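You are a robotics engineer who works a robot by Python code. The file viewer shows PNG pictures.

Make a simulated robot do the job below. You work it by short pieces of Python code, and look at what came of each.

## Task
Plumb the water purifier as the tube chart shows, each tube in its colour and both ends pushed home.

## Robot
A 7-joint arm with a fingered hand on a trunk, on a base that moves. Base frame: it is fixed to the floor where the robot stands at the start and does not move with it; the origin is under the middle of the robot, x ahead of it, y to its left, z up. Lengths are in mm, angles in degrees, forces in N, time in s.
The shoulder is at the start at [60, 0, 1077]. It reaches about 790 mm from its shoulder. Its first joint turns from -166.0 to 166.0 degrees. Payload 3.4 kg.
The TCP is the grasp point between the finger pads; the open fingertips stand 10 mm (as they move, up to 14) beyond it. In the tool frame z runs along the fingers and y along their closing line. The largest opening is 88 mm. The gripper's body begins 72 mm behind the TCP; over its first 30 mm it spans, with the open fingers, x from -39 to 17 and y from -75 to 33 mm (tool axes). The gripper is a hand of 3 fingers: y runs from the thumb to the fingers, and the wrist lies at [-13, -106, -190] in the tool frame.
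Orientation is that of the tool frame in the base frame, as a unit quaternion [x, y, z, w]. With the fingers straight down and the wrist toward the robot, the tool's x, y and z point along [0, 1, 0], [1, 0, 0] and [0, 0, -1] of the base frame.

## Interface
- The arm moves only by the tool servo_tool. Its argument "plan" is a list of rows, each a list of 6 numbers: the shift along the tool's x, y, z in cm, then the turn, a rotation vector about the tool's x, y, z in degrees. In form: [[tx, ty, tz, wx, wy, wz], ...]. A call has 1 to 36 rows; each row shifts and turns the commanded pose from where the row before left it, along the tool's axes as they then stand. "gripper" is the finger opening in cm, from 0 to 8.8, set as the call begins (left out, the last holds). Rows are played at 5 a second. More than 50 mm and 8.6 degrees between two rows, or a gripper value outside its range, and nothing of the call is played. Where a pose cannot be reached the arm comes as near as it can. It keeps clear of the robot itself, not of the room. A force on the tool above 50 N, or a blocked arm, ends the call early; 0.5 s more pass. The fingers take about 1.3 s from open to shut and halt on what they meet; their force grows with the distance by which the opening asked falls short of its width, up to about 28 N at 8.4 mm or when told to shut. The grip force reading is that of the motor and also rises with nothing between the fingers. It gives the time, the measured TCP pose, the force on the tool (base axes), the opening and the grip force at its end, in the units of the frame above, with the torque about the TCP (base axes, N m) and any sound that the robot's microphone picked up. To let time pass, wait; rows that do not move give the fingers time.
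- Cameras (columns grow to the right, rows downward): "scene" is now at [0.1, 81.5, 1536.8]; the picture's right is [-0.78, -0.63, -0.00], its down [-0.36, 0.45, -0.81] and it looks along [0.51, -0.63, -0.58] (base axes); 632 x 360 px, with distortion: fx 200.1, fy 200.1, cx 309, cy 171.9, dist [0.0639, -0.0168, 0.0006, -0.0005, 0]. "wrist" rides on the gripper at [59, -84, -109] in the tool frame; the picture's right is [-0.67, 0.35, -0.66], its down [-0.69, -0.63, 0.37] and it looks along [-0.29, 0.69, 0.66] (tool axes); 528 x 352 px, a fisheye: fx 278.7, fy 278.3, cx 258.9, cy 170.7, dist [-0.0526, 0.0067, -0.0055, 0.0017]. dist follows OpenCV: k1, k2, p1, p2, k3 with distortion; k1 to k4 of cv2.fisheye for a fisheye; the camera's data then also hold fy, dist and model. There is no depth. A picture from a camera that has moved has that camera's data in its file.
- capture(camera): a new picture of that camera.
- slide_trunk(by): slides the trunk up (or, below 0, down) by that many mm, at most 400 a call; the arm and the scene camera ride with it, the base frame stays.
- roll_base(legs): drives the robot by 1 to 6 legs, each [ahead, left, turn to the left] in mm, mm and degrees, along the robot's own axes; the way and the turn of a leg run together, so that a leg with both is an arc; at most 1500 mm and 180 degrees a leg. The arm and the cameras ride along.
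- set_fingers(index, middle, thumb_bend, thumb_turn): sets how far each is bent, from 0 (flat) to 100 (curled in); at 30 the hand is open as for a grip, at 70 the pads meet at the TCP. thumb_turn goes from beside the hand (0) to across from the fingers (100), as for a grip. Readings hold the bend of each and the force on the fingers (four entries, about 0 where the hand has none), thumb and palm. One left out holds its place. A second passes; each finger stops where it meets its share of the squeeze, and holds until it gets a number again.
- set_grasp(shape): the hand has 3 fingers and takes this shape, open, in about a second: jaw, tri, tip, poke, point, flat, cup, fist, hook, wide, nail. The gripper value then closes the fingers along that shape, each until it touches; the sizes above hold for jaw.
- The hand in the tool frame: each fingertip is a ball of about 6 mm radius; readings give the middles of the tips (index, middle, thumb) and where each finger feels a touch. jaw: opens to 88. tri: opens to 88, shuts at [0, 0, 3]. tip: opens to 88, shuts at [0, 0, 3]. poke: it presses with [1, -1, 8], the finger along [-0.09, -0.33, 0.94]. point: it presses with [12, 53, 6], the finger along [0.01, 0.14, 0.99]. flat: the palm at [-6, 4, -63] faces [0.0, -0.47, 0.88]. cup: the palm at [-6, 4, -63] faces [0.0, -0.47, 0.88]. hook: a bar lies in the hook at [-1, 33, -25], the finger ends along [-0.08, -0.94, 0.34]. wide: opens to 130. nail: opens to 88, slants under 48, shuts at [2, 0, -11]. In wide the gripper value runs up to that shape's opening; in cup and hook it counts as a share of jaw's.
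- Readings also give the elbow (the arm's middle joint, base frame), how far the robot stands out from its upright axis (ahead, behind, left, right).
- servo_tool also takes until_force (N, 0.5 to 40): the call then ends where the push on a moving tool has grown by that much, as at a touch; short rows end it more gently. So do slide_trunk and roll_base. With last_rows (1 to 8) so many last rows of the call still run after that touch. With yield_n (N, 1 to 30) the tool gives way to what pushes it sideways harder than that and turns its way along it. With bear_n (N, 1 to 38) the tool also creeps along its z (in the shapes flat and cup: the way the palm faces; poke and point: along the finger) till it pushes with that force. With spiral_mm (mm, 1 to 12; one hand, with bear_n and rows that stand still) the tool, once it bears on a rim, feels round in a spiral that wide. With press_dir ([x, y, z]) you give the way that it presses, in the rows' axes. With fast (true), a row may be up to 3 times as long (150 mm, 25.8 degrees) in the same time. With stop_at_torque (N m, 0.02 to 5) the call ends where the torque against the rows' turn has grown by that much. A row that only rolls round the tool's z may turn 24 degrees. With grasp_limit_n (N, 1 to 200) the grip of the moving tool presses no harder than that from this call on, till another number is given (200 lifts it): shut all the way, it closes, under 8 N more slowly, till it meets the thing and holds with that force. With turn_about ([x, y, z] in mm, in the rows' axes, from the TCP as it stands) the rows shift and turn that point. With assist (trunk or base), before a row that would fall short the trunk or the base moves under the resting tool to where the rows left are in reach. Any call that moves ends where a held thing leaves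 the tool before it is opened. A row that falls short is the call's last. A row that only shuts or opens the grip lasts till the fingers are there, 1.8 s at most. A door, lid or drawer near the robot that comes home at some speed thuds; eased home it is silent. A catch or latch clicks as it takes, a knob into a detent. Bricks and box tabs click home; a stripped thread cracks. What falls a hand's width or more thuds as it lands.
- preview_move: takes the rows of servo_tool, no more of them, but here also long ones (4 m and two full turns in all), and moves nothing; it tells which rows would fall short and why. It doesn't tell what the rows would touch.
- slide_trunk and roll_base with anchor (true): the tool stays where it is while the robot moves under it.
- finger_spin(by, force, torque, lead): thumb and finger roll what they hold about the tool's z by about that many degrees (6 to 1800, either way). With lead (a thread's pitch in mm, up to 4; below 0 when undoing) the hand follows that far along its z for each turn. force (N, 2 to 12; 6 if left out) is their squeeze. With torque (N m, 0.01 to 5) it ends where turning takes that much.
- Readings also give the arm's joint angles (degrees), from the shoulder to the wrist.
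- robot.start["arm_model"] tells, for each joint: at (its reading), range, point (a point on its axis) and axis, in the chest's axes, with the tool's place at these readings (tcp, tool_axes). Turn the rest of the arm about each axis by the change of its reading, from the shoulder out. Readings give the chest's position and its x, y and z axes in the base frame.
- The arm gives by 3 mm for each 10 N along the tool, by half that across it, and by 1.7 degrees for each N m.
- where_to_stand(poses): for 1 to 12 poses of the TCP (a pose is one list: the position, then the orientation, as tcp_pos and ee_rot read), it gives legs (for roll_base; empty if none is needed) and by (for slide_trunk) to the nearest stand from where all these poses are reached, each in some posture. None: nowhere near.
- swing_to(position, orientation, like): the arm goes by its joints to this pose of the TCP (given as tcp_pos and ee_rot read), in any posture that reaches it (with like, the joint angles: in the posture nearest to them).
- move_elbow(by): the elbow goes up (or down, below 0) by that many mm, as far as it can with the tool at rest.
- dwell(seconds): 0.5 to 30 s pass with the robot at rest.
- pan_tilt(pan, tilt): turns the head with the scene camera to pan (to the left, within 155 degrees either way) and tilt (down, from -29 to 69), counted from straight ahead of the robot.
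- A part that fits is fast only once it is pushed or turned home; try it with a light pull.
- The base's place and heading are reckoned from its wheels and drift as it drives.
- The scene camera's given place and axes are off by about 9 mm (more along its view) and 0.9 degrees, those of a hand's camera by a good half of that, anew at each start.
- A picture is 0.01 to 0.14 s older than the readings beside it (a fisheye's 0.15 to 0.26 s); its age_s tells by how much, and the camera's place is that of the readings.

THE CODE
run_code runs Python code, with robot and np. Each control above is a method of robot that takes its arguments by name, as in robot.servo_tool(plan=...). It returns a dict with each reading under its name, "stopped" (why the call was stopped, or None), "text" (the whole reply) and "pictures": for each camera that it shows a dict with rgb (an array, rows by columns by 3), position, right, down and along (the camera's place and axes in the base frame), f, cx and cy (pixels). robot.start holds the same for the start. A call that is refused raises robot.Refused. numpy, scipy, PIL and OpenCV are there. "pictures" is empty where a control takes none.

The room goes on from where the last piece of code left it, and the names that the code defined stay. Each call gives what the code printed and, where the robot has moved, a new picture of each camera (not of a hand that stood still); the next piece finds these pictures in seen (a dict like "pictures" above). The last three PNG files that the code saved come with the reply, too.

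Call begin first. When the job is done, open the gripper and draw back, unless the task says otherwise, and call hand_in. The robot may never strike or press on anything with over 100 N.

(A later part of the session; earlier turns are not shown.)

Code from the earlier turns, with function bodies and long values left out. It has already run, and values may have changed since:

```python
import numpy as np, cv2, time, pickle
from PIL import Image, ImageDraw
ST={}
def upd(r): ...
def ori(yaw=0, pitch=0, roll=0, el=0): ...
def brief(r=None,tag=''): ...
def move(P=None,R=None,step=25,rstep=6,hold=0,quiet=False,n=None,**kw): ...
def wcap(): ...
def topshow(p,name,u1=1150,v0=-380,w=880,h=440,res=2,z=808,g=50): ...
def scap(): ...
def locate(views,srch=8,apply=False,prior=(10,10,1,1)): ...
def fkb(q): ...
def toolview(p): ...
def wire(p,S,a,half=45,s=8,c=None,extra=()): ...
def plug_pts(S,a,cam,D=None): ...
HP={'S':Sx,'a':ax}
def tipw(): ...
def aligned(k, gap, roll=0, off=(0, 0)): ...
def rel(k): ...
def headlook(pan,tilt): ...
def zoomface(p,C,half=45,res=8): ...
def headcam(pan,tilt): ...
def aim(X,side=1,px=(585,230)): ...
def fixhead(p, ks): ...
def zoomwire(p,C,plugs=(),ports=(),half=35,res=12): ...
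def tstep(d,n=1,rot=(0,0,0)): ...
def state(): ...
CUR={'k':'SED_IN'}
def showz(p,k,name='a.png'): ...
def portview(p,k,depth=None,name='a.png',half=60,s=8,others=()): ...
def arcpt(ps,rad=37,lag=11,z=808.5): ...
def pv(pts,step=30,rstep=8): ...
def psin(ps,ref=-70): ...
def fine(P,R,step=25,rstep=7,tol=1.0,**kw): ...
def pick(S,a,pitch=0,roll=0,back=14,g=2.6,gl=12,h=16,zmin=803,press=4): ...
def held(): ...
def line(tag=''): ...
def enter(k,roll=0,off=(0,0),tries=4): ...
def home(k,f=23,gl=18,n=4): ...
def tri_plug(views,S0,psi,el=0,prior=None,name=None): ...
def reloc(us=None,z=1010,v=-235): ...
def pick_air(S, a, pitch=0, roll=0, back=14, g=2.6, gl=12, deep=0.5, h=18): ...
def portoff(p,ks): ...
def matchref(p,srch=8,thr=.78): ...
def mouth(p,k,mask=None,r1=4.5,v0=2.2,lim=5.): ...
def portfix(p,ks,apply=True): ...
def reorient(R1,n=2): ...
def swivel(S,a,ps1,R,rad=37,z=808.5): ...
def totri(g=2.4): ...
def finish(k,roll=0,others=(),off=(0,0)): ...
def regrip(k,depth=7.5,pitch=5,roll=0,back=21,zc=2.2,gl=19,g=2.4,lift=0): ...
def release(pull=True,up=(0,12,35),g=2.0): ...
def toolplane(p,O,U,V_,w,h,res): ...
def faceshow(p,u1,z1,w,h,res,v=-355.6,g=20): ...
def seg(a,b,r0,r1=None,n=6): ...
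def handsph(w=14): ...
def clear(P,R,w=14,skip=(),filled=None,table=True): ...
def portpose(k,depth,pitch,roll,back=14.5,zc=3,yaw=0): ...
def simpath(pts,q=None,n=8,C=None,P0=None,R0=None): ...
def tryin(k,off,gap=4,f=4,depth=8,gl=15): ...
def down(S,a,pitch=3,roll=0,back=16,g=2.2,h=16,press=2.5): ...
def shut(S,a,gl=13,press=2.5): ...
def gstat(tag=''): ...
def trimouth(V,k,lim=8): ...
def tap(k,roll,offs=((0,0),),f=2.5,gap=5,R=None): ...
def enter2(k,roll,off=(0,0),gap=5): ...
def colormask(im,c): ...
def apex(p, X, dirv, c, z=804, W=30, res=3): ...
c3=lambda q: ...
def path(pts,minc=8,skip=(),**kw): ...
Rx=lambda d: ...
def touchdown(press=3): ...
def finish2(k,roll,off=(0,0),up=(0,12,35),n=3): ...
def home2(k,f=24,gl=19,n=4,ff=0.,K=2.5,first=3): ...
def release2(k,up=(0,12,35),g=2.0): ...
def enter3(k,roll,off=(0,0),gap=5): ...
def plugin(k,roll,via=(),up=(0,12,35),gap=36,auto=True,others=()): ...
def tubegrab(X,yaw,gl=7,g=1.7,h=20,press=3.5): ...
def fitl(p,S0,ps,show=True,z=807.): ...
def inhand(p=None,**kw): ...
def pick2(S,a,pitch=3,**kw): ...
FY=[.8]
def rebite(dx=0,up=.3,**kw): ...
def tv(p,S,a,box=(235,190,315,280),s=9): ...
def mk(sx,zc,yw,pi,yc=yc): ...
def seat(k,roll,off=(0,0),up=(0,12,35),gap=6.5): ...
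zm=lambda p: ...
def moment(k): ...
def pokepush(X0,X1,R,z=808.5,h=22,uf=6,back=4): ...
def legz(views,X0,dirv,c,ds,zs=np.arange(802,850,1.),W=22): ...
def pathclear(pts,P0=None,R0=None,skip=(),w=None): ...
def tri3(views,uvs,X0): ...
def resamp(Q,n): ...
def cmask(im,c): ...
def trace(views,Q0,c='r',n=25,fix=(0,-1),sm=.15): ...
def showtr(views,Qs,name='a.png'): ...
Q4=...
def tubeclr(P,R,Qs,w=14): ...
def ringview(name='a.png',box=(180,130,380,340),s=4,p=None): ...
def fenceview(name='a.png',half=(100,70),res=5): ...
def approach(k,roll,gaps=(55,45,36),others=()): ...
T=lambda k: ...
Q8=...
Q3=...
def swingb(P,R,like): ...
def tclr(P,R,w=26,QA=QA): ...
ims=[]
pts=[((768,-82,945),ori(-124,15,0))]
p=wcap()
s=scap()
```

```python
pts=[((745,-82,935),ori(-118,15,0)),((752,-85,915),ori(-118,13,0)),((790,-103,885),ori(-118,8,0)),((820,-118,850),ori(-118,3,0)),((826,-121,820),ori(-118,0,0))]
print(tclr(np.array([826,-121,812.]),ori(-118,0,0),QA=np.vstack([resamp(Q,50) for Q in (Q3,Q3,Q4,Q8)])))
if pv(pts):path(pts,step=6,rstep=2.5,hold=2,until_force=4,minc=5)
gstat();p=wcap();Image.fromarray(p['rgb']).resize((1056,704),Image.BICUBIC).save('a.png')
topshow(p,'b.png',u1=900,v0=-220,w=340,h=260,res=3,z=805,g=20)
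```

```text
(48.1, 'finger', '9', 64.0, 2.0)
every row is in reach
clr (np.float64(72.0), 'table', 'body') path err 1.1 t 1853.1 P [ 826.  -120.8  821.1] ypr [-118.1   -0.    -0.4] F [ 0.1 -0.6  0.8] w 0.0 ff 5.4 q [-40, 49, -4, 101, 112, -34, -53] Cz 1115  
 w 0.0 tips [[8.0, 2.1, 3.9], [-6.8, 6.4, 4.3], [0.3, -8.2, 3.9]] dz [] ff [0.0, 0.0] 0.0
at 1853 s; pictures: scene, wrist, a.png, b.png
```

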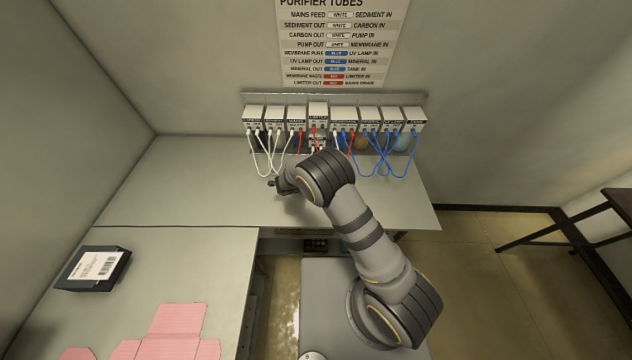

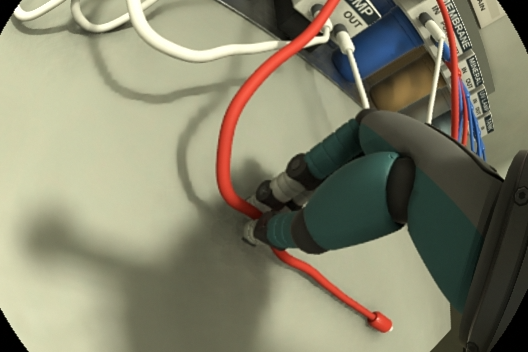

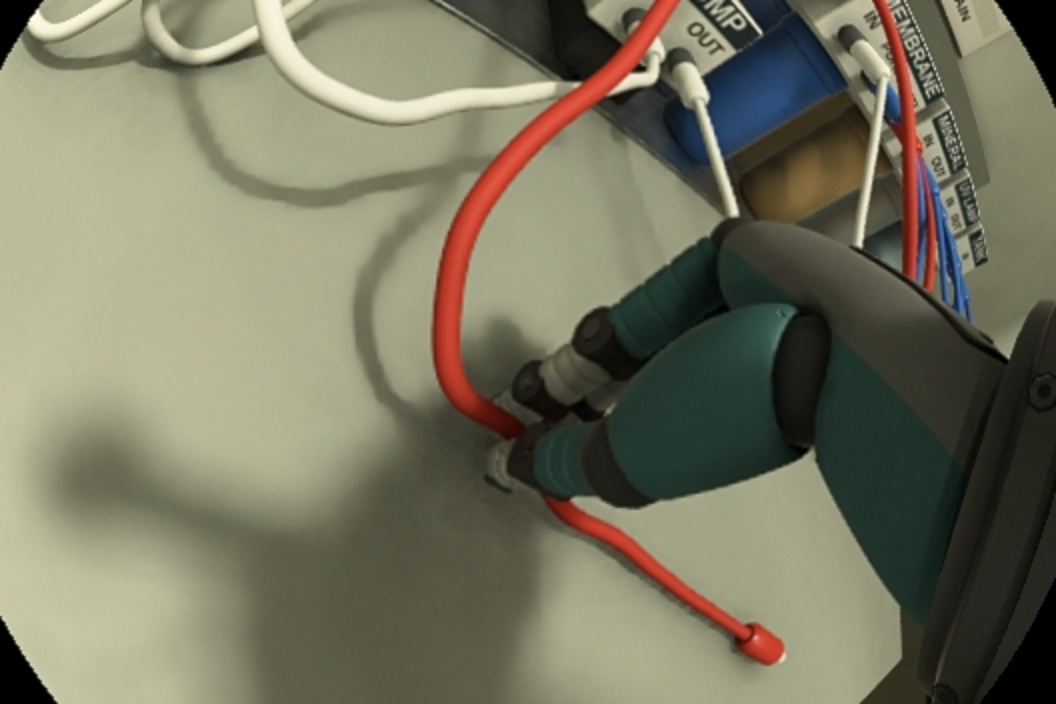

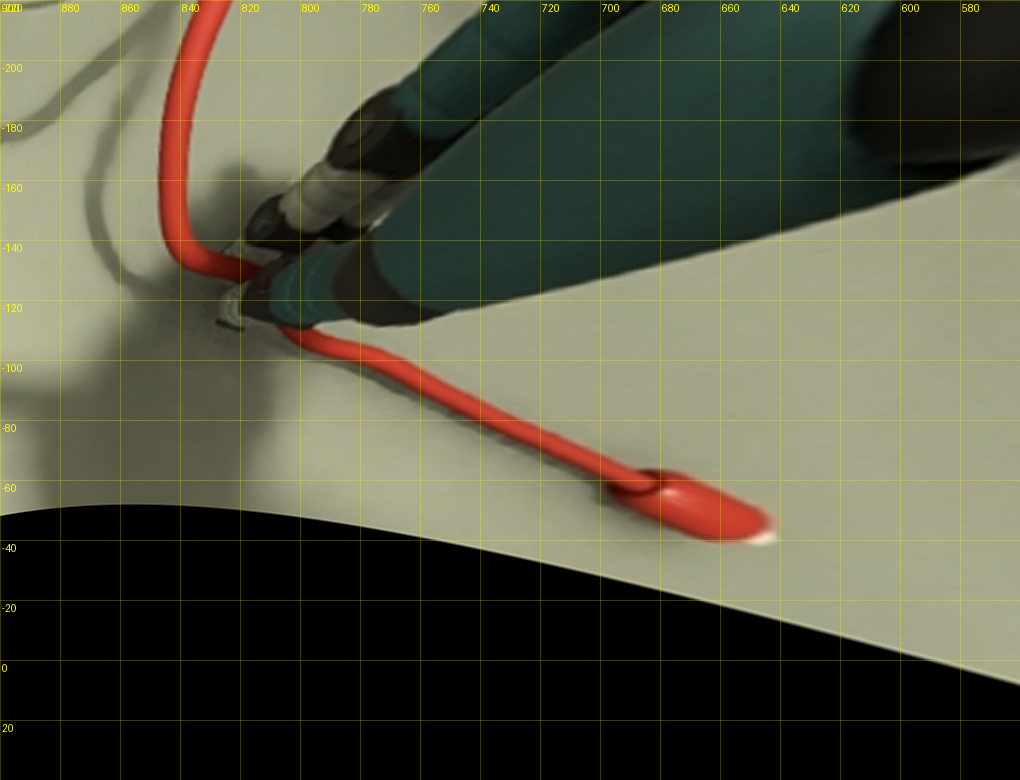

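```python
r=upd(robot.servo_tool(plan=tstep((0,0,-12),6),until_force=2.5));brief(r,'dn')
r=upd(robot.servo_tool(plan=[[0]*6]*3,gripper=1.1));brief(r,'open')
touchdown(2.5);gstat()
p=wcap();Image.fromarray(p['rgb']).resize((1056,704),Image.BICUBIC).save('a.png')
topshow(p,'b.png',u1=900,v0=-220,w=340,h=260,res=3,z=805,g=20)
```

```text
dn t 1855.0 P [ 825.5 -121.2  810.9] ypr [-118.1   -0.    -0.4] F [ 0.3 -1.2  1.9] w 0.0 ff 5.6 q [-40, 50, -4, 101, 111, -33, -51] Cz 1115 stopped in row 6: the force on the tool changed by as much as was asked; the commanded pose now lies on the row's line, as far along as the tool got ["stopped in row 6: the force on the tool changed by as much as was asked; the commanded pose now lies on the row's line, as far along as the tool got"]
open t 1856.3 P [ 826.2 -121.6  810.9] ypr [-118.1   -0.    -0.4] F [ 0.5 -0.1 -0.1] w 10.9 ff 0.0 q [-40, 50, -4, 100, 111, -33, -52] Cz 1115  
touch z 810.1 [-1.4  0.1  4.3] [0.1, 0.0, 0.0, 0.1, 3.4, 0.0] [None, None, [2.9, -15.7, 11.1]]
 w 11.0 tips [[8.1, 12.6, 3.3], [-6.8, 12.3, 3.4], [-0.7, -11.8, 3.2]] dz [None, None, np.float64(7.9)] ff [0.1, 0.0] 3.4
at 1857 s; pictures: scene, wrist, a.png, b.png
```

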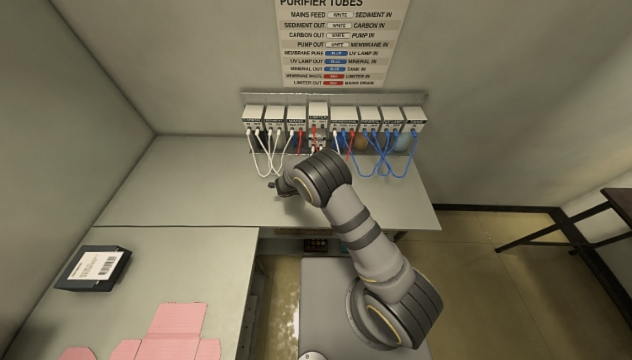

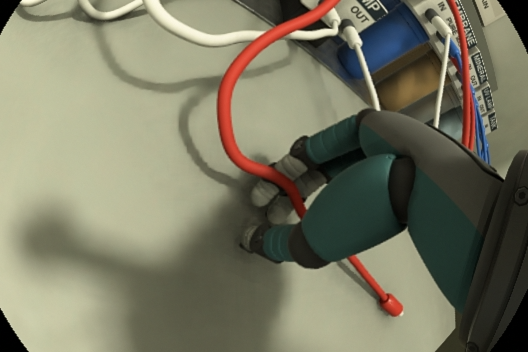

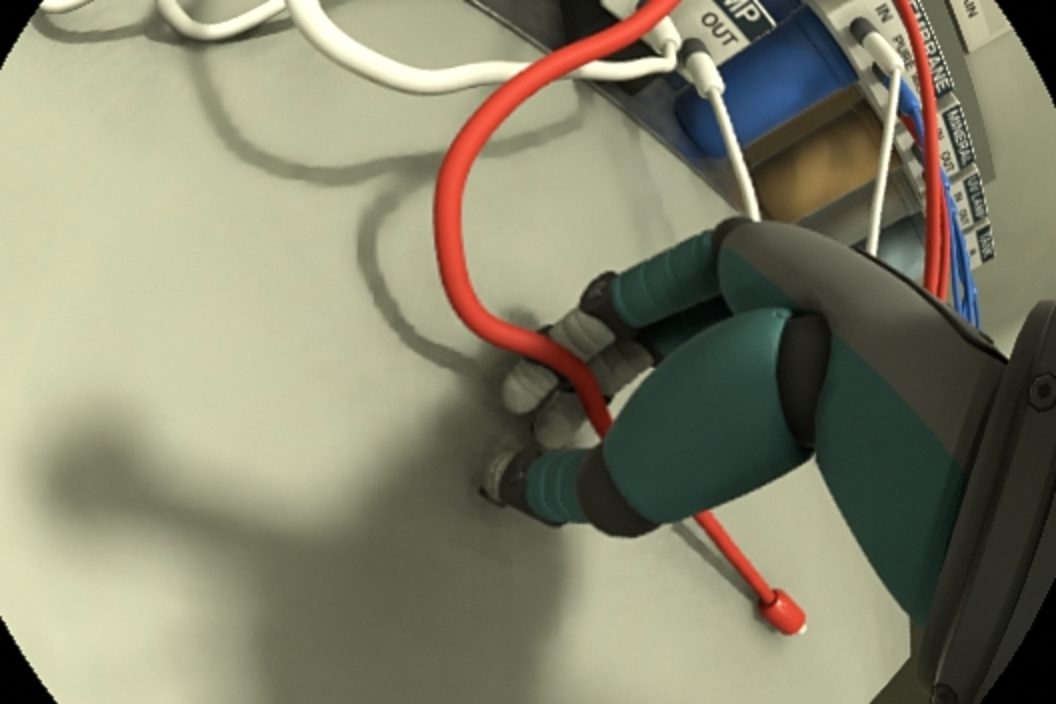

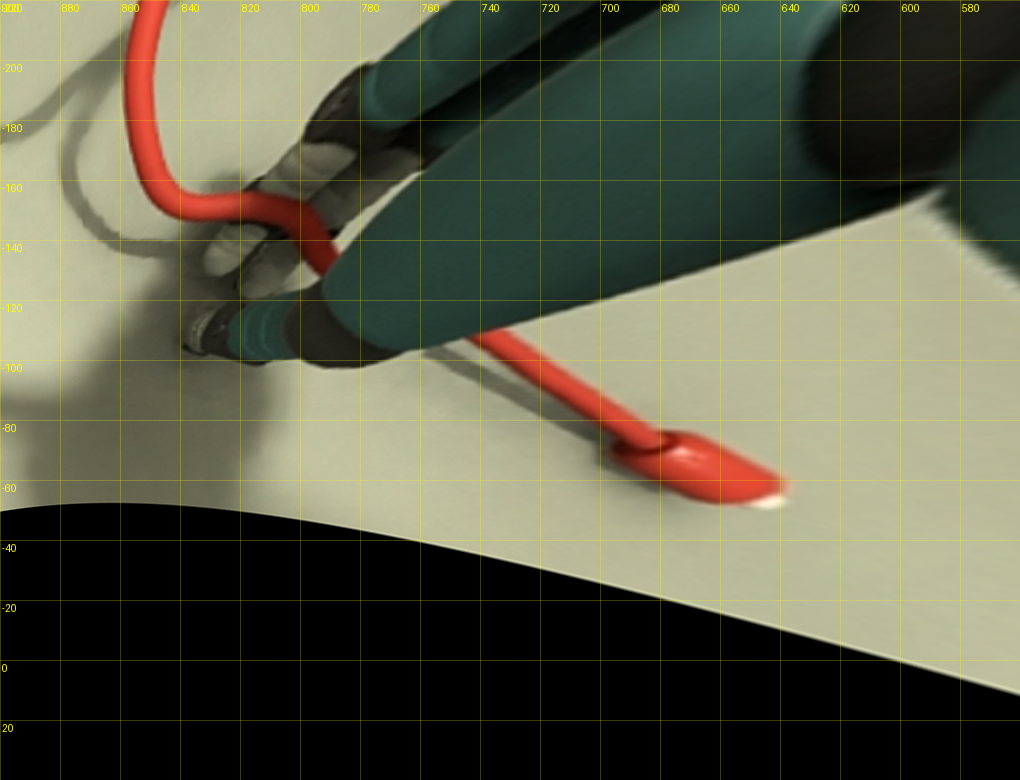

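```python
ims=[]
move(ST['P']+[0,0,1.6],quiet=True,gripper=1.6)
for P,y in [((790,-104,811.3),-114),((750,-85,811.3),-108)]:
    if not pv([(P,ori(y,0,0))]):break
    path([(P,ori(y,0,0))],step=5,rstep=2.5,hold=2,until_force=4,minc=3);p=wcap()
    ims.append(np.array(topshow(p,'t.png',u1=880,v0=-180,w=300,h=180,res=3,z=805,g=20)))
    if ST['r']['stopped']:break
Image.fromarray(np.vstack(ims)).save('b.png');Image.fromarray(p['rgb']).resize((1056,704),Image.BICUBIC).save('a.png')
```

```text
every row is in reach
clr (np.float64(62.5), 'table', 'body') path err 0.8 t 1863.6 P [ 790.2 -103.4  810.8] ypr [-113.8   -0.    -0.1] F [-0.2 -1.   0.7] w 15.1 ff 0.0 q [-42, 46, -10, 112, 98, -25, -42] Cz 1115  
every row is in reach
clr (np.float64(62.9), 'table', 'body') path err 1.0 t 1866.1 P [750.1 -86.  811.5] ypr [-108.1    0.2    0.2] F [ 0.8 -0.2  0.4] w 15.8 ff 0.0 q [-41, 42, -14, 122, 71, -20, -21] Cz 1115
at 1866 s; pictures: scene, wrist, t.png, b.png, a.png
```

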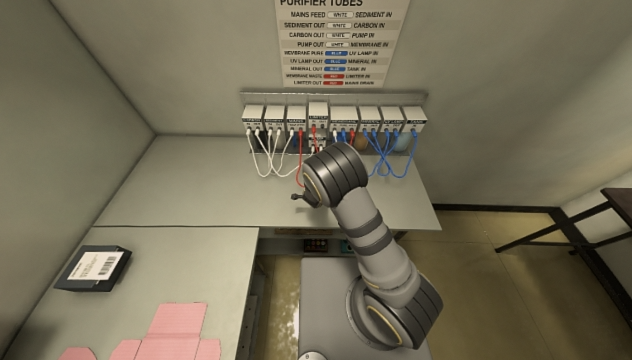

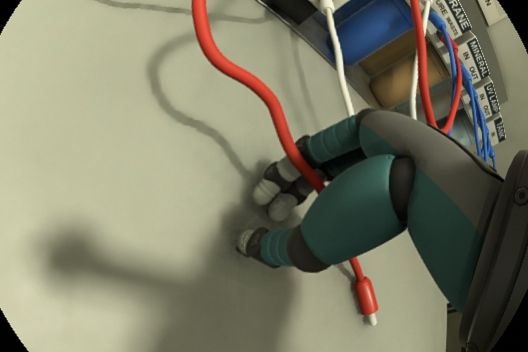

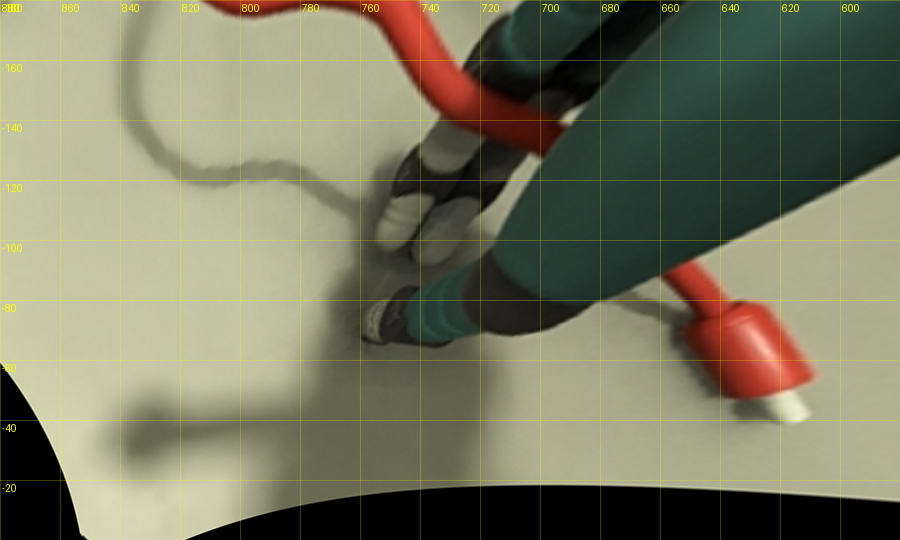

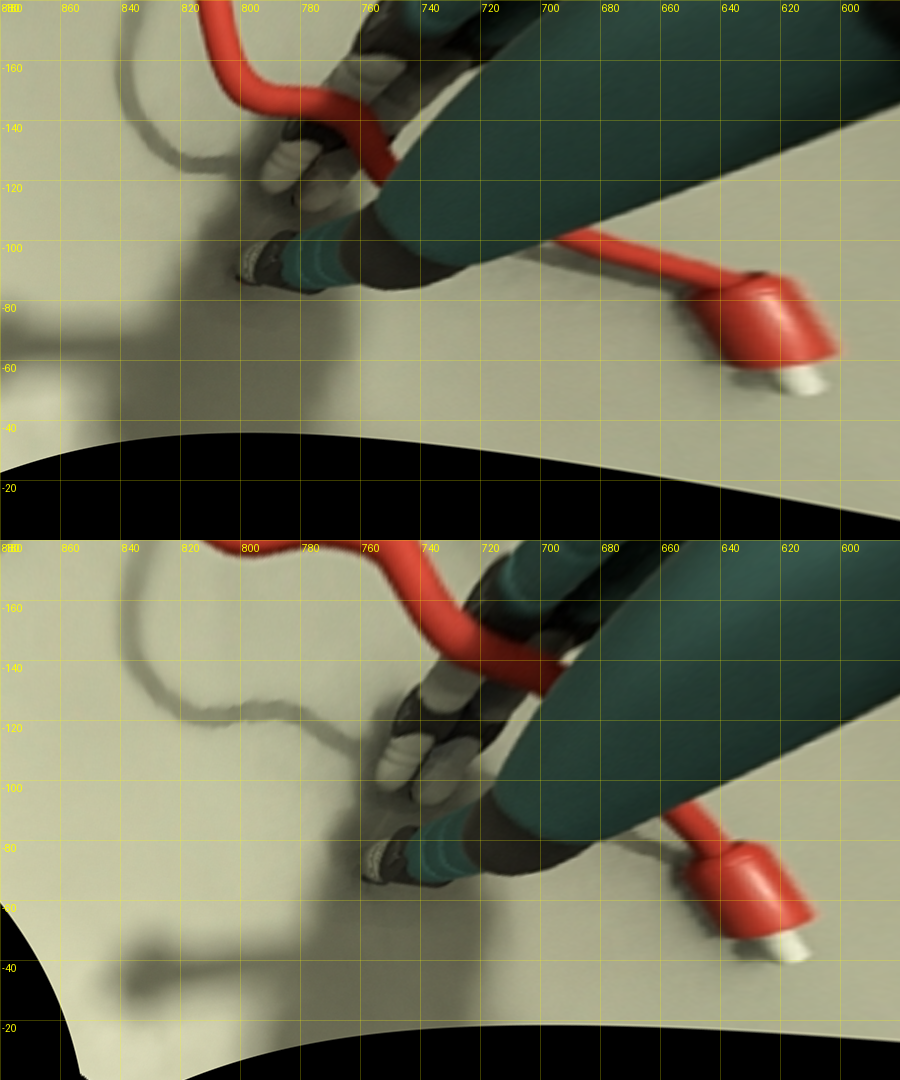

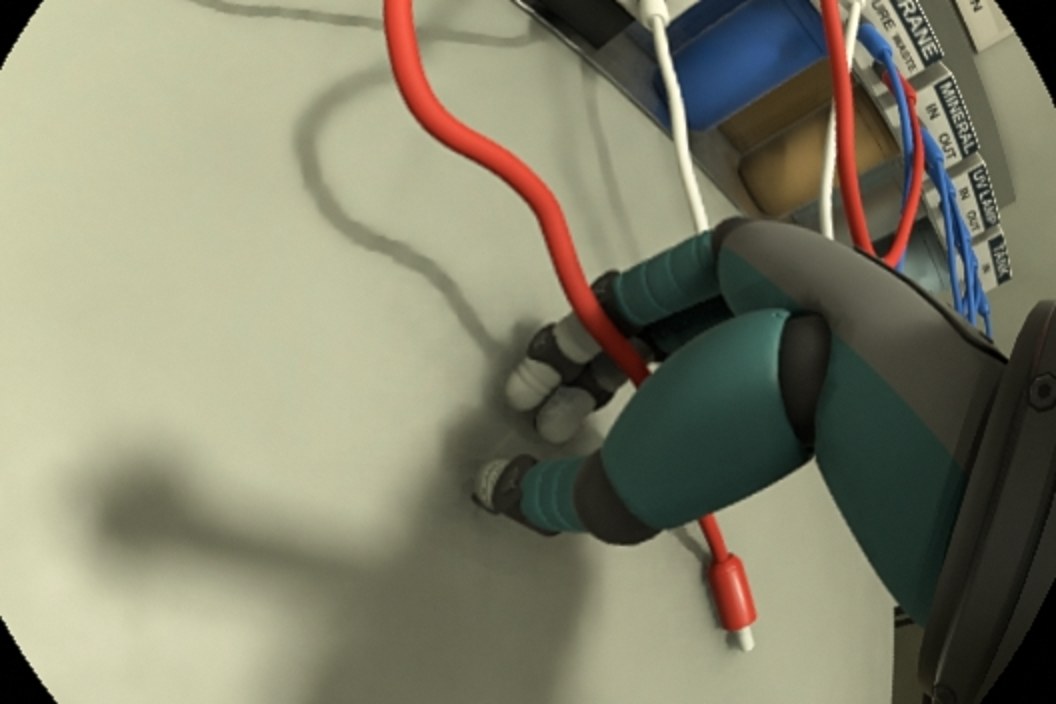

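```python
ims=[];raw=[]
for P,y in [((715,-73,811.3),-108),((688,-66,811.3),-108)]:
    if not pv([(P,ori(y,0,0))]):break
    path([(P,ori(y,0,0))],step=5,rstep=2.5,hold=2,until_force=4,minc=3,gripper=2.0);p=wcap();raw.append(p)
    ims.append(np.array(topshow(p,'t.png',u1=800,v0=-160,w=240,h=160,res=3.5,z=807,g=20)))
    if ST['r']['stopped']:break
Image.fromarray(np.vstack(ims)).save('b.png');showtr(raw,[],'a.png')
```

```text
every row is in reach
clr (np.float64(63.3), 'table', 'body') path err 1.9 t 1868.4 P [713.6 -72.2 812.4] ypr [-108.2   -0.3    0.1] F [ 0.5 -1.6 -0.5] w 19.7 ff 0.1 q [-33, 39, -10, 129, 53, -24, -9] Cz 1115  
every row is in reach
clr (np.float64(63.3), 'table', 'body') path err 1.4 t 1870.8 P [688.3 -66.6 810.1] ypr [-107.6    0.3    0.3] F [-0.7  0.6 -0.2] w 19.8 ff 0.0 q [-28, 38, -10, 132, 45, -25, -5] Cz 1115
at 1871 s; pictures: scene, wrist, t.png, b.png, a.png
```

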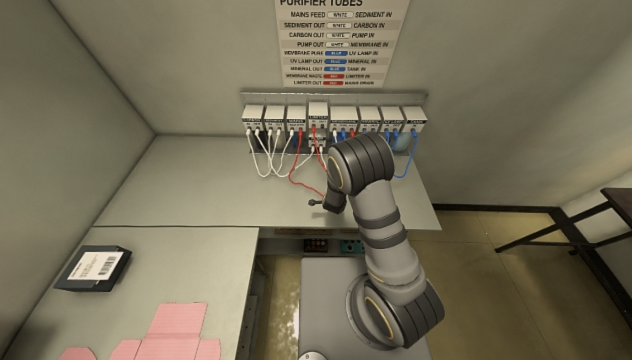

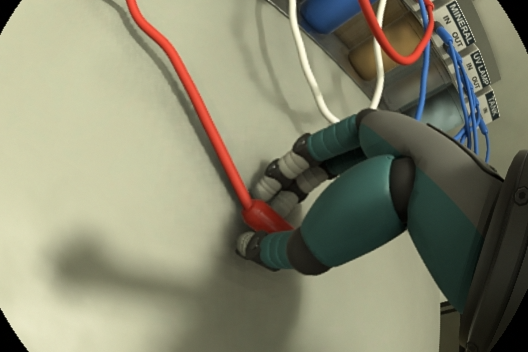

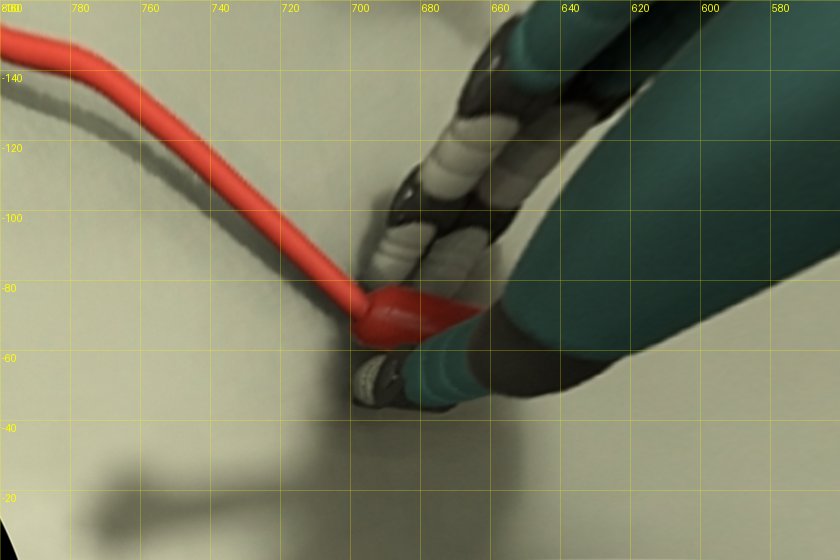

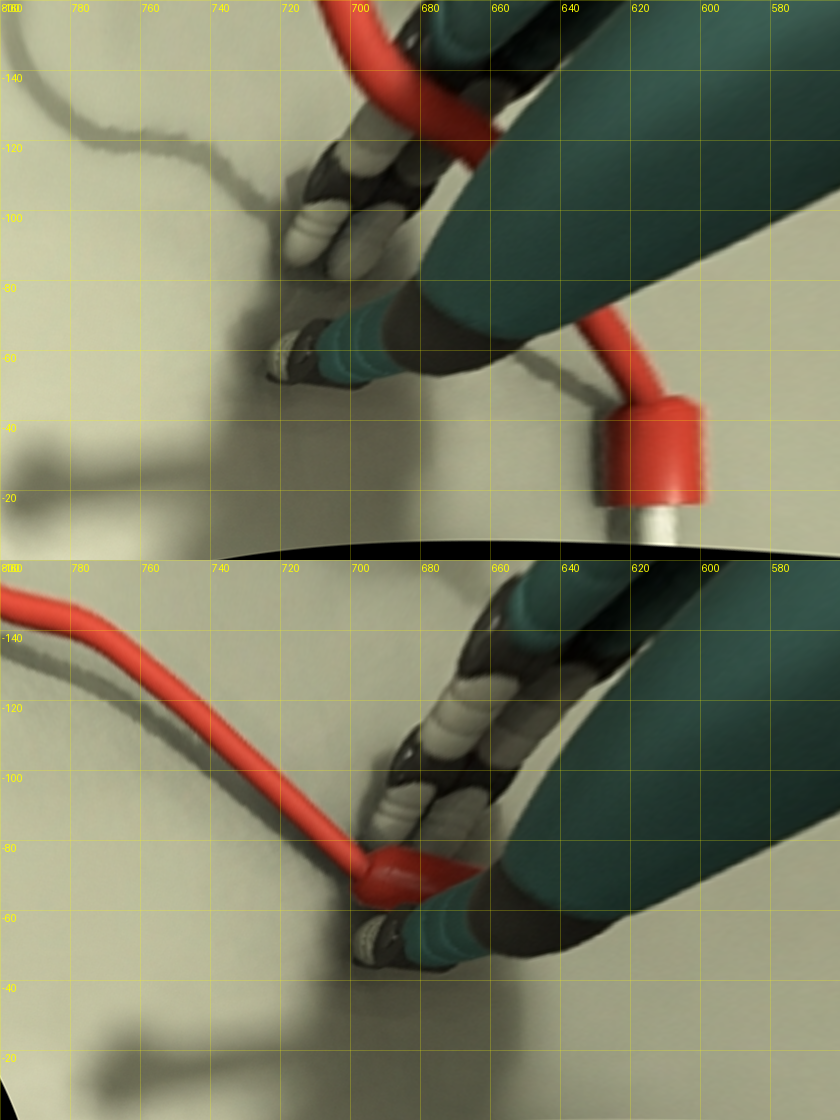

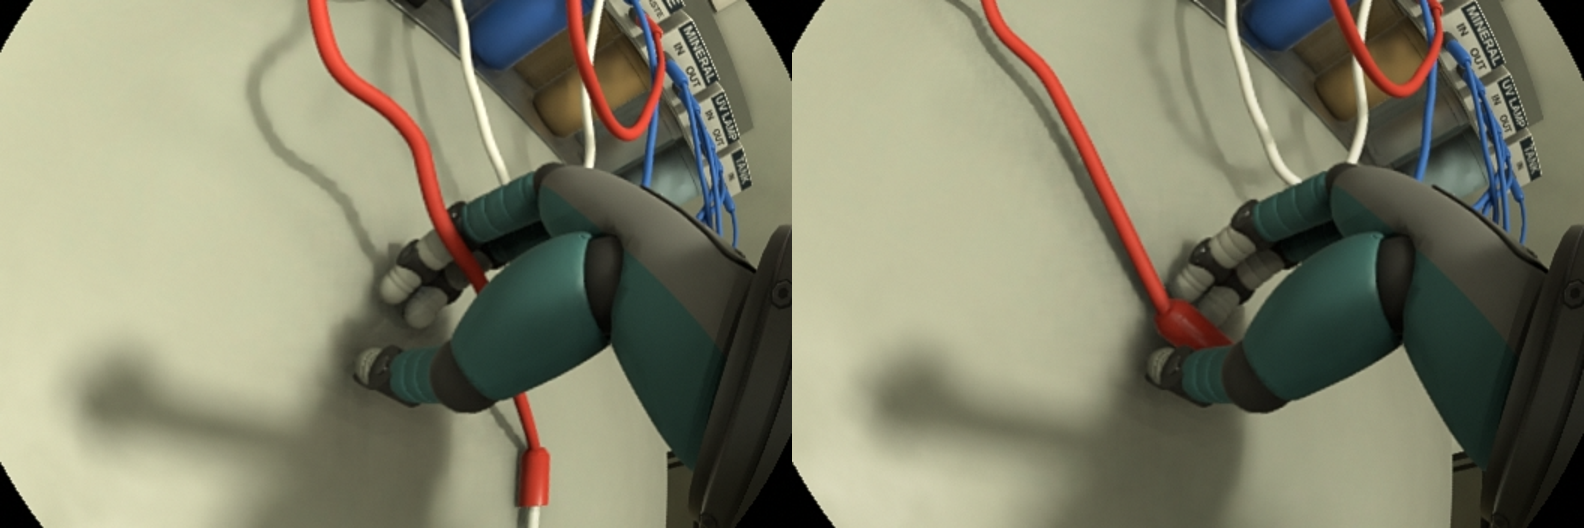

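```python
a0=fenceview('t.png')
move(ST['P']+[-4,0,.3],ori(-102,3,0),step=2,rstep=2,hold=2,quiet=True)
a1=fenceview('t.png');Image.fromarray(np.vstack([a0,a1])).save('a.png');ringview('b.png',p=ST['w'])
```

```text
at 1872 s; pictures: scene, wrist, t.png, a.png, b.png
```

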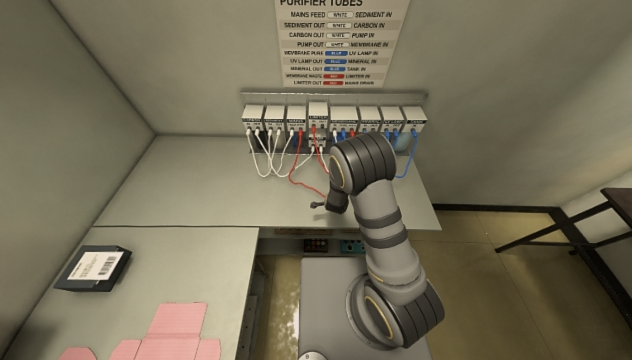

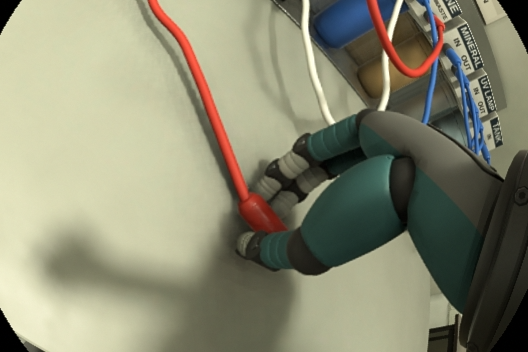

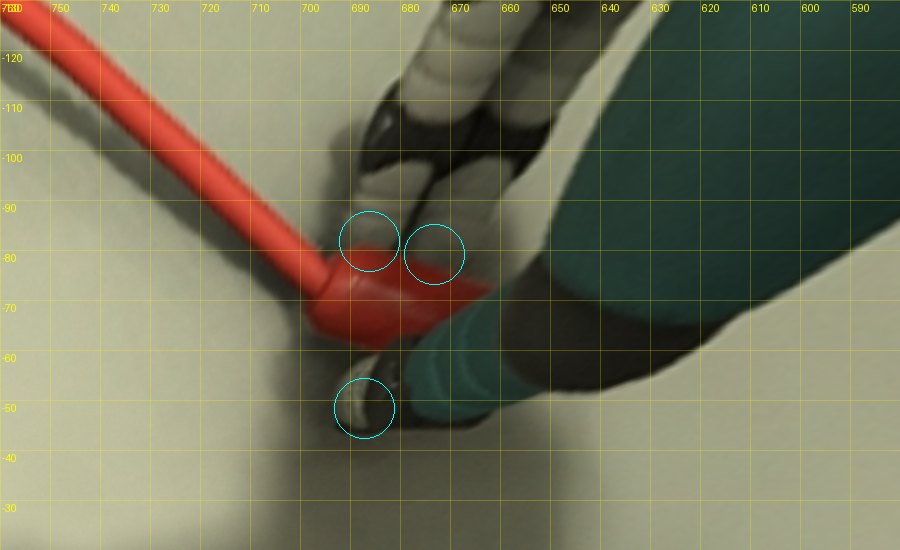

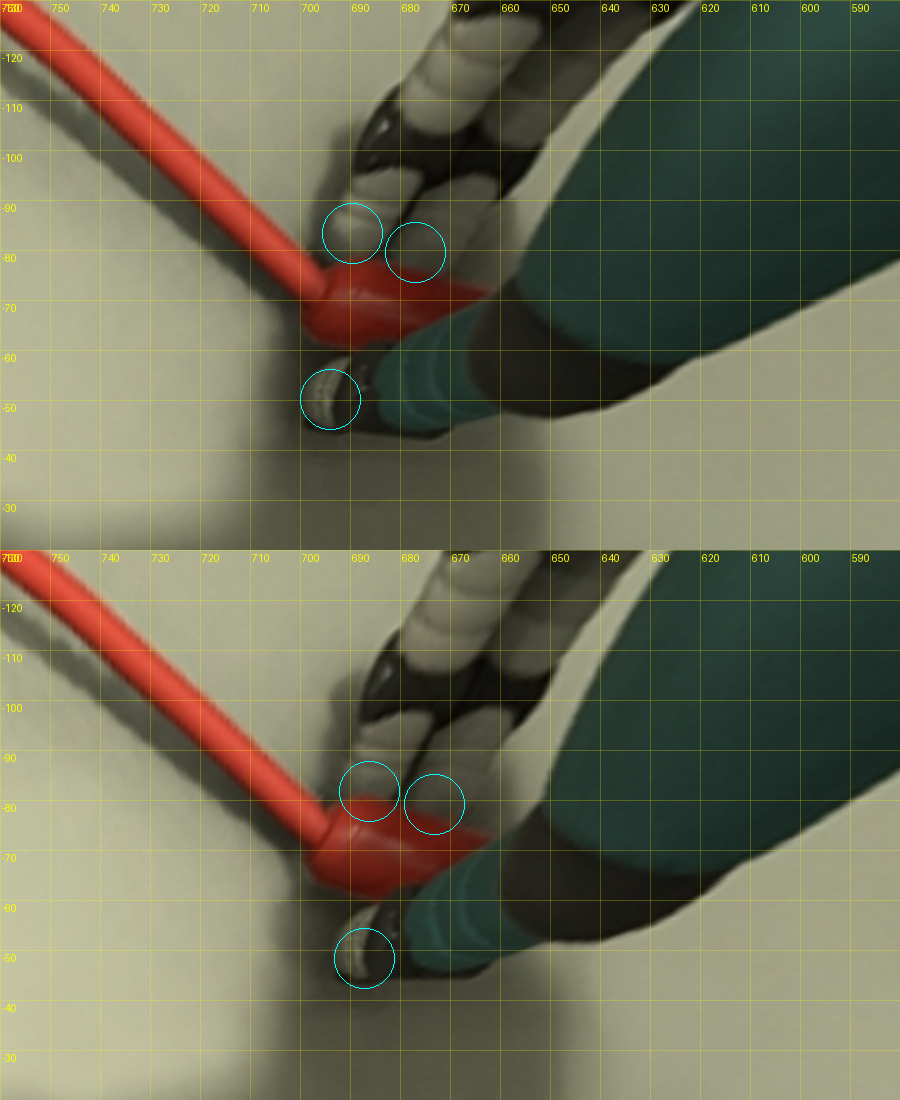

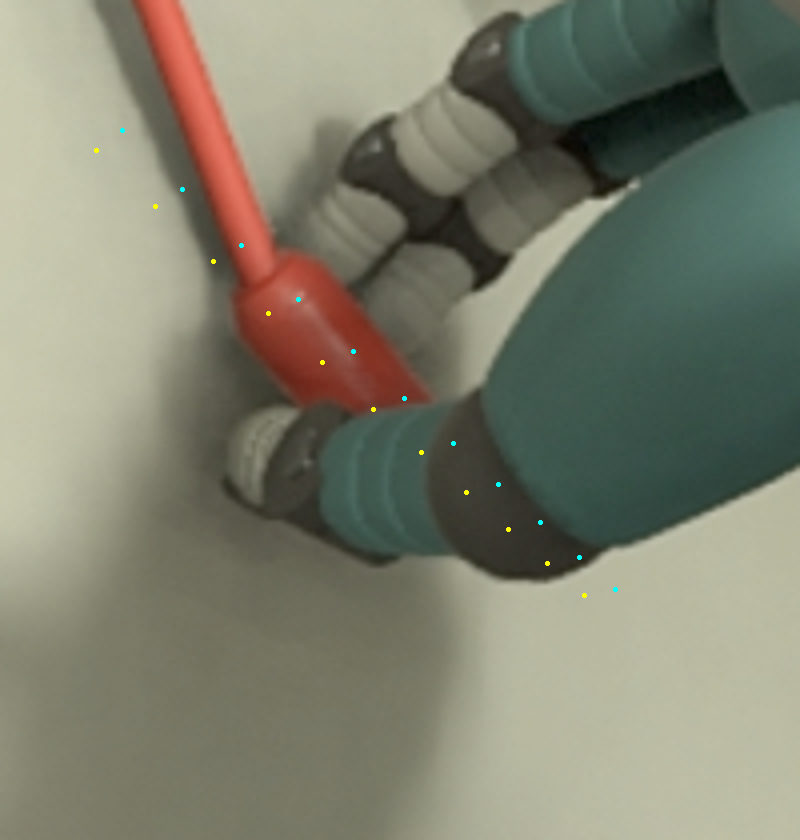

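```python
touchdown();ST['wdown']=wcap()
r=upd(robot.servo_tool(plan=tstep((0,0,.3),1)+[[0]*6]))
r=upd(robot.servo_tool(plan=[[0]*6]*2,gripper=0,grasp_limit_n=13));brief(r,'shut');gstat()
FY.clear();HP['p0']=3;HP.pop('raw',None);CUR['t0']=r['time'];HP['S'],HP['a']=mk(-16,3,0,3)
k='LIM_OUT';CUR['k']=k
if r['gripper_width']>4:
    move(ST['P']+[0,0,15],step=8,quiet=True);wcap();inhand();gstat()
    pts=[((700,-70,900),ori(-85,3,0)),((725,-95,990),ori(-55,4,-5)),((735,-150,1020),ori(-25,5,-10))]
    pv(pts);simpath(pts)
```

```text
touch z 810.5 [-0.7  1.   3.1] [0.0, 0.0, 0.1, 0.0, 3.5, 0.0] [None, None, [2.4, -20.8, 10.1]]
shut t 1875.3 P [683.5 -66.7 810.3] ypr [-102.1    2.8   -0.2] F [ 0.4 -0.8  2.6] w 11.6 ff 12.9 q [-27, 38, -10, 132, 39, -26, -7] Cz 1115  
 w 11.6 tips [[7.0, 12.0, 2.7], [-8.0, 10.5, 2.9], [-0.1, -11.6, 2.0]] dz [np.float64(3.0), np.float64(0.0), np.float64(0.7)] ff [7.6, 5.1] 9.7
inhand S [-15.3  -0.4   5.2] zc 2.9 yaw 0.1 pitch 8.4 grid [  3.25   8.   -16.  ] sc 4.66 w 11.1 touch z [3.1, 3.6, 2.3]
   blend yaw -2.9 pitch 4.4 S [-15.3  -1.2   4.1]
 w 11.1 tips [[7.3, 11.9, 2.7], [-6.6, 10.2, 3.1], [-0.1, -11.6, 2.0]] dz [np.float64(0.4), np.float64(0.5), np.float64(0.3)] ff [5.5, 6.5] 11.9
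every row is in reach
[700. -70. 900.] q [-26  17 -13 138  28 -12 -19] maxstep 3 err 0.0 elbow [ 661.  199. 1355.] wrist [ 688.   35. 1090.]
[725. -95. 990.] q [ 69  22  80 132 -39   6   5] maxstep 21 err 0.2 elbow [ 537.  227. 1356.] wrist [ 655.    5. 1170.]
[ 735. -150. 1020.] q [ 64  65  88 108 -45  36 -35] maxstep 6 err 0.0 elbow [ 425.  159. 1227.] wrist [ 612.  -88. 1189.]
at 1876 s; pictures: scene, wrist, h.png
```

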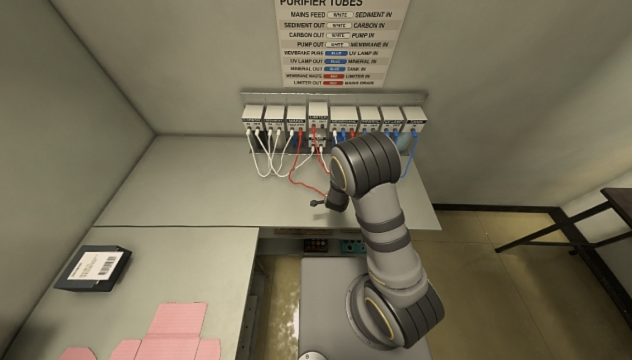

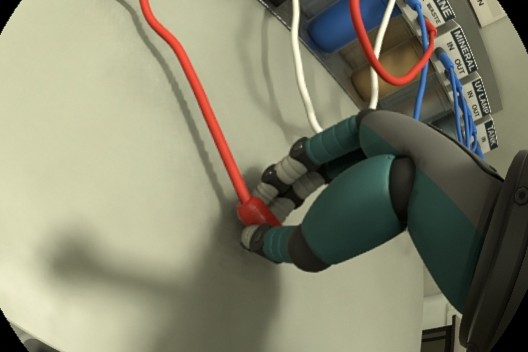

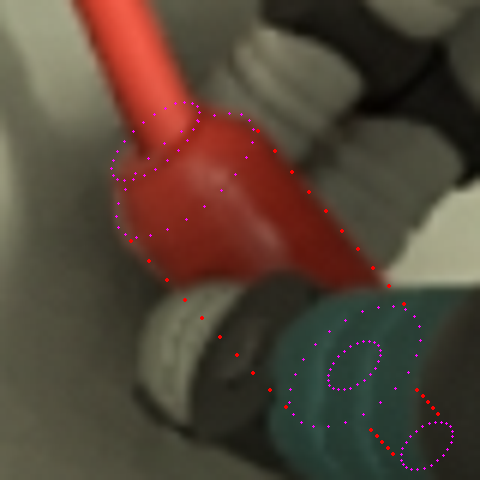

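```python
pts=[((695,-75,900),ori(-85,3,0)),((715,-105,990),ori(-55,4,-5)),((730,-165,1020),ori(-28,5,-10))]
print([tubeclr(np.array(P,float),R,[Q8,Q4]) for P,R in pts])
if pv(pts):
    path(pts,step=20,rstep=6,hold=1);gstat()
    if held() and not ST['r']['stopped']:
        r=upd(robot.roll_base(legs=[[115,0,0]],anchor=True));brief(r,'roll');print(ST['C']);gstat()
p=wcap();inhand();print(ST['r']['elbow'],ST['r']['stands out'])
pv([((735,-220,1005),ori(-8,4,-13)),aligned(k,55,-13),aligned(k,-16,-13)])
```

```text
[[(37, 'finger', [698, -150, 899]), (83, 'finger', [661, -154, 841])], [(79, 'finger', [726, -165, 915]), (145, 'finger', [660, -241, 915])], [(73, 'finger', [753, -210, 947]), (130, 'thumb', [661, -248, 923])]]
every row is in reach
clr (np.float64(86.7), 'table', 'body') path err 1.3 t 1879.7 P [ 731.1 -165.3 1020.7] ypr [-28.2   4.9 -10.3] F [-1.  -1.3 -0.5] w 9.8 ff 13.2 q [62, 62, 85, 106, -43, 34, -35] Cz 1115  
 w 9.8 tips [[7.5, 11.6, 3.0], [-6.6, 10.2, 3.1], [-0.1, -11.6, 2.0]] dz [np.float64(-0.2), np.float64(-0.4), np.float64(-0.1)] ff [4.9, 6.3] 11.2
roll t 1882.7 P [ 728.6 -164.9 1019.5] ypr [-28.3   4.9 -10.3] F [ 0.2 -0.2  1. ] w 9.7 ff 13.3 q [87, 55, 99, 134, -41, 26, -29] Cz 1114  
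[ 616.99  242.69 1114.06]
 w 9.7 tips [[7.5, 11.6, 3.0], [-6.6, 10.2, 3.1], [0.9, -12.6, 2.3]] dz [np.float64(-0.3), np.float64(0.1), np.float64(-0.6)] ff [5.2, 6.3] 11.6
inhand S [-14.7  -0.9   4.7] zc 2.7 yaw -0.1 pitch 7.9 grid [  2.5   8.  -15. ] sc 5.52 w 9.7 touch z [2.7, 3.2, 1.7]
   blend yaw -3.1 pitch 4.0 S [-14.7  -1.6   3.7]
[437.2, 93.4, 1268.3] [438.0, 276.0, 280.0, 285.0]
every row is in reach
at 1883 s; pictures: scene, wrist, h.png
```

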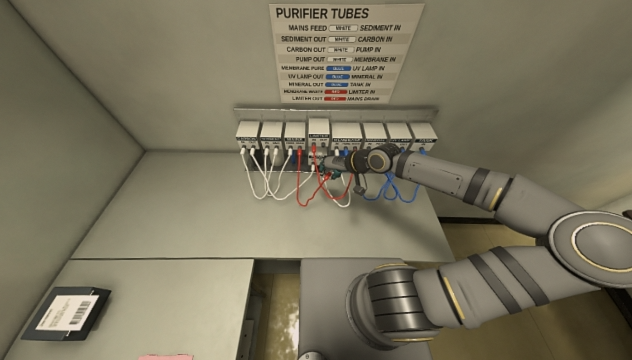

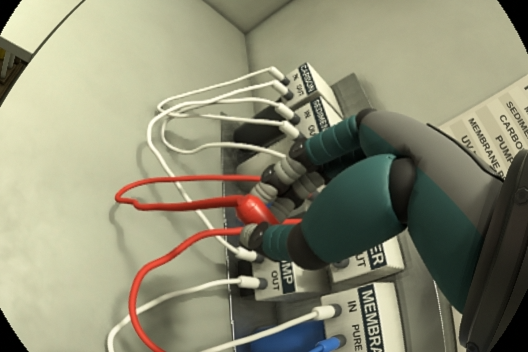

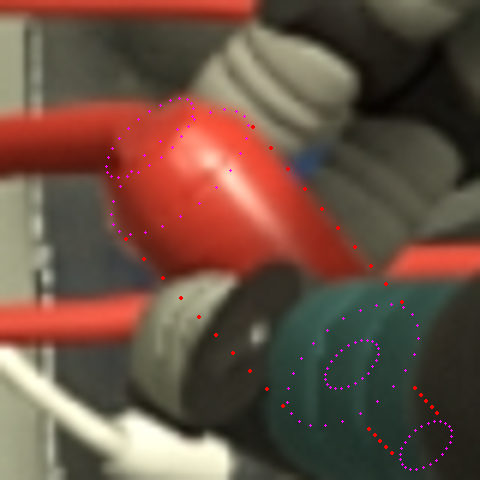

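```python
L=[ST['w']]
path([((735,-220,1005),ori(-8,4,-13))],step=15,hold=1,minc=8,until_force=6);L.append(wcap())
locate(L,10,apply=True,prior=(10,10,.2,.5));print(ST['C'])
Z=approach('LIM_OUT',-13,others=('LIM_IN',))
Image.fromarray(tv(toolview(ST['wrist']),HP['S'],HP['a'])).save('a.png')
```

```text
clr (79.3, 'LIM_IN', 'finger') path err 1.5 t 1885.4 P [ 733.6 -220.5 1005.1] ypr [ -8.2   3.9 -13.1] F [ 0.1 -0.5 -0.4] w 9.5 ff 13.0 q [68, 75, 91, 110, -39, 47, -55] Cz 1114  
locate [43, 25] z [ 2.06  2.8   0.01 -0.46] sd [1.07 0.56 0.18 0.11] at tcp [-1.18  1.93  0.01] med 0.28
[ 619.01  245.08 1114.07]
clr (41.7, 'LIM_IN', 'finger') path err 1.7 t 1887.5 P [ 737.4 -257.3  983. ] ypr [  3.2   5.  -12.8] F [ 0.3 -0.4  0.4] w 9.5 ff 13.2 q [55, 82, 88, 92, -39, 60, -70] Cz 1114  
inhand S [-14.9  -0.8   4.2] zc 2.5 yaw 0.0 pitch 6.3 grid [  2.5   6.  -15. ] sc 5.81 w 9.5 touch z [2.6, 3.2, 2.8]
   blend yaw -2.5 pitch 2.9 S [-14.9  -1.5   3.3]
portfix [('LIM_OUT', 0.79, [-1.2, 0.0])] -> [-1.1 -0.2 -0.1]
clr (32.4, 'LIM_IN', 'finger') path err 2.2 t 1888.0 P [ 735. -268.  981.] ypr [  3.    3.5 -13. ] F [-0.7 -0.1 -0.6] w 9.5 ff 12.2 q [53, 82, 88, 87, -38, 62, -71] Cz 1114  
inhand S [-15.   -0.6   4.4] zc 2.7 yaw 0.3 pitch 6.5 grid [  3.25  10.   -15.  ] sc 5.84 w 9.5 touch z [3.2, 2.4, 2.2]
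   blend yaw -2.4 pitch 2.8 S [-15.   -1.4   3.4]
portfix [('LIM_OUT', 0.76, [0.2, -1.3])] -> [-1.   1.4 -0.2]
clr (24.8, 'LIM_IN', 'finger') path err 2.2 t 1888.8 P [ 737.5 -276.   984. ] ypr [  2.1   3.1 -12.9] F [-0.2  0.7  0. ] w 9.5 ff 13.0 q [51, 82, 88, 84, -37, 63, -70] Cz 1114  
inhand S [-15.   -0.5   4.8] zc 2.8 yaw 0.2 pitch 7.4 grid [  3.25  10.   -15.  ] sc 5.55 w 9.5 touch z [3.2, 3.5, 2.4]
   blend yaw -2.7 pitch 3.5 S [-15.   -1.3   3.7]
portfix [('LIM_OUT', 0.77, [-2.3, 2.0])] -> [-0.1 -2.5  0.2]
[[-1.1 -0.2 -0.1]
 [-1.   1.4 -0.2]
 [-0.1 -2.5  0.2]]
at 1889 s; pictures: scene, wrist, h.png, b.png, a.png
```

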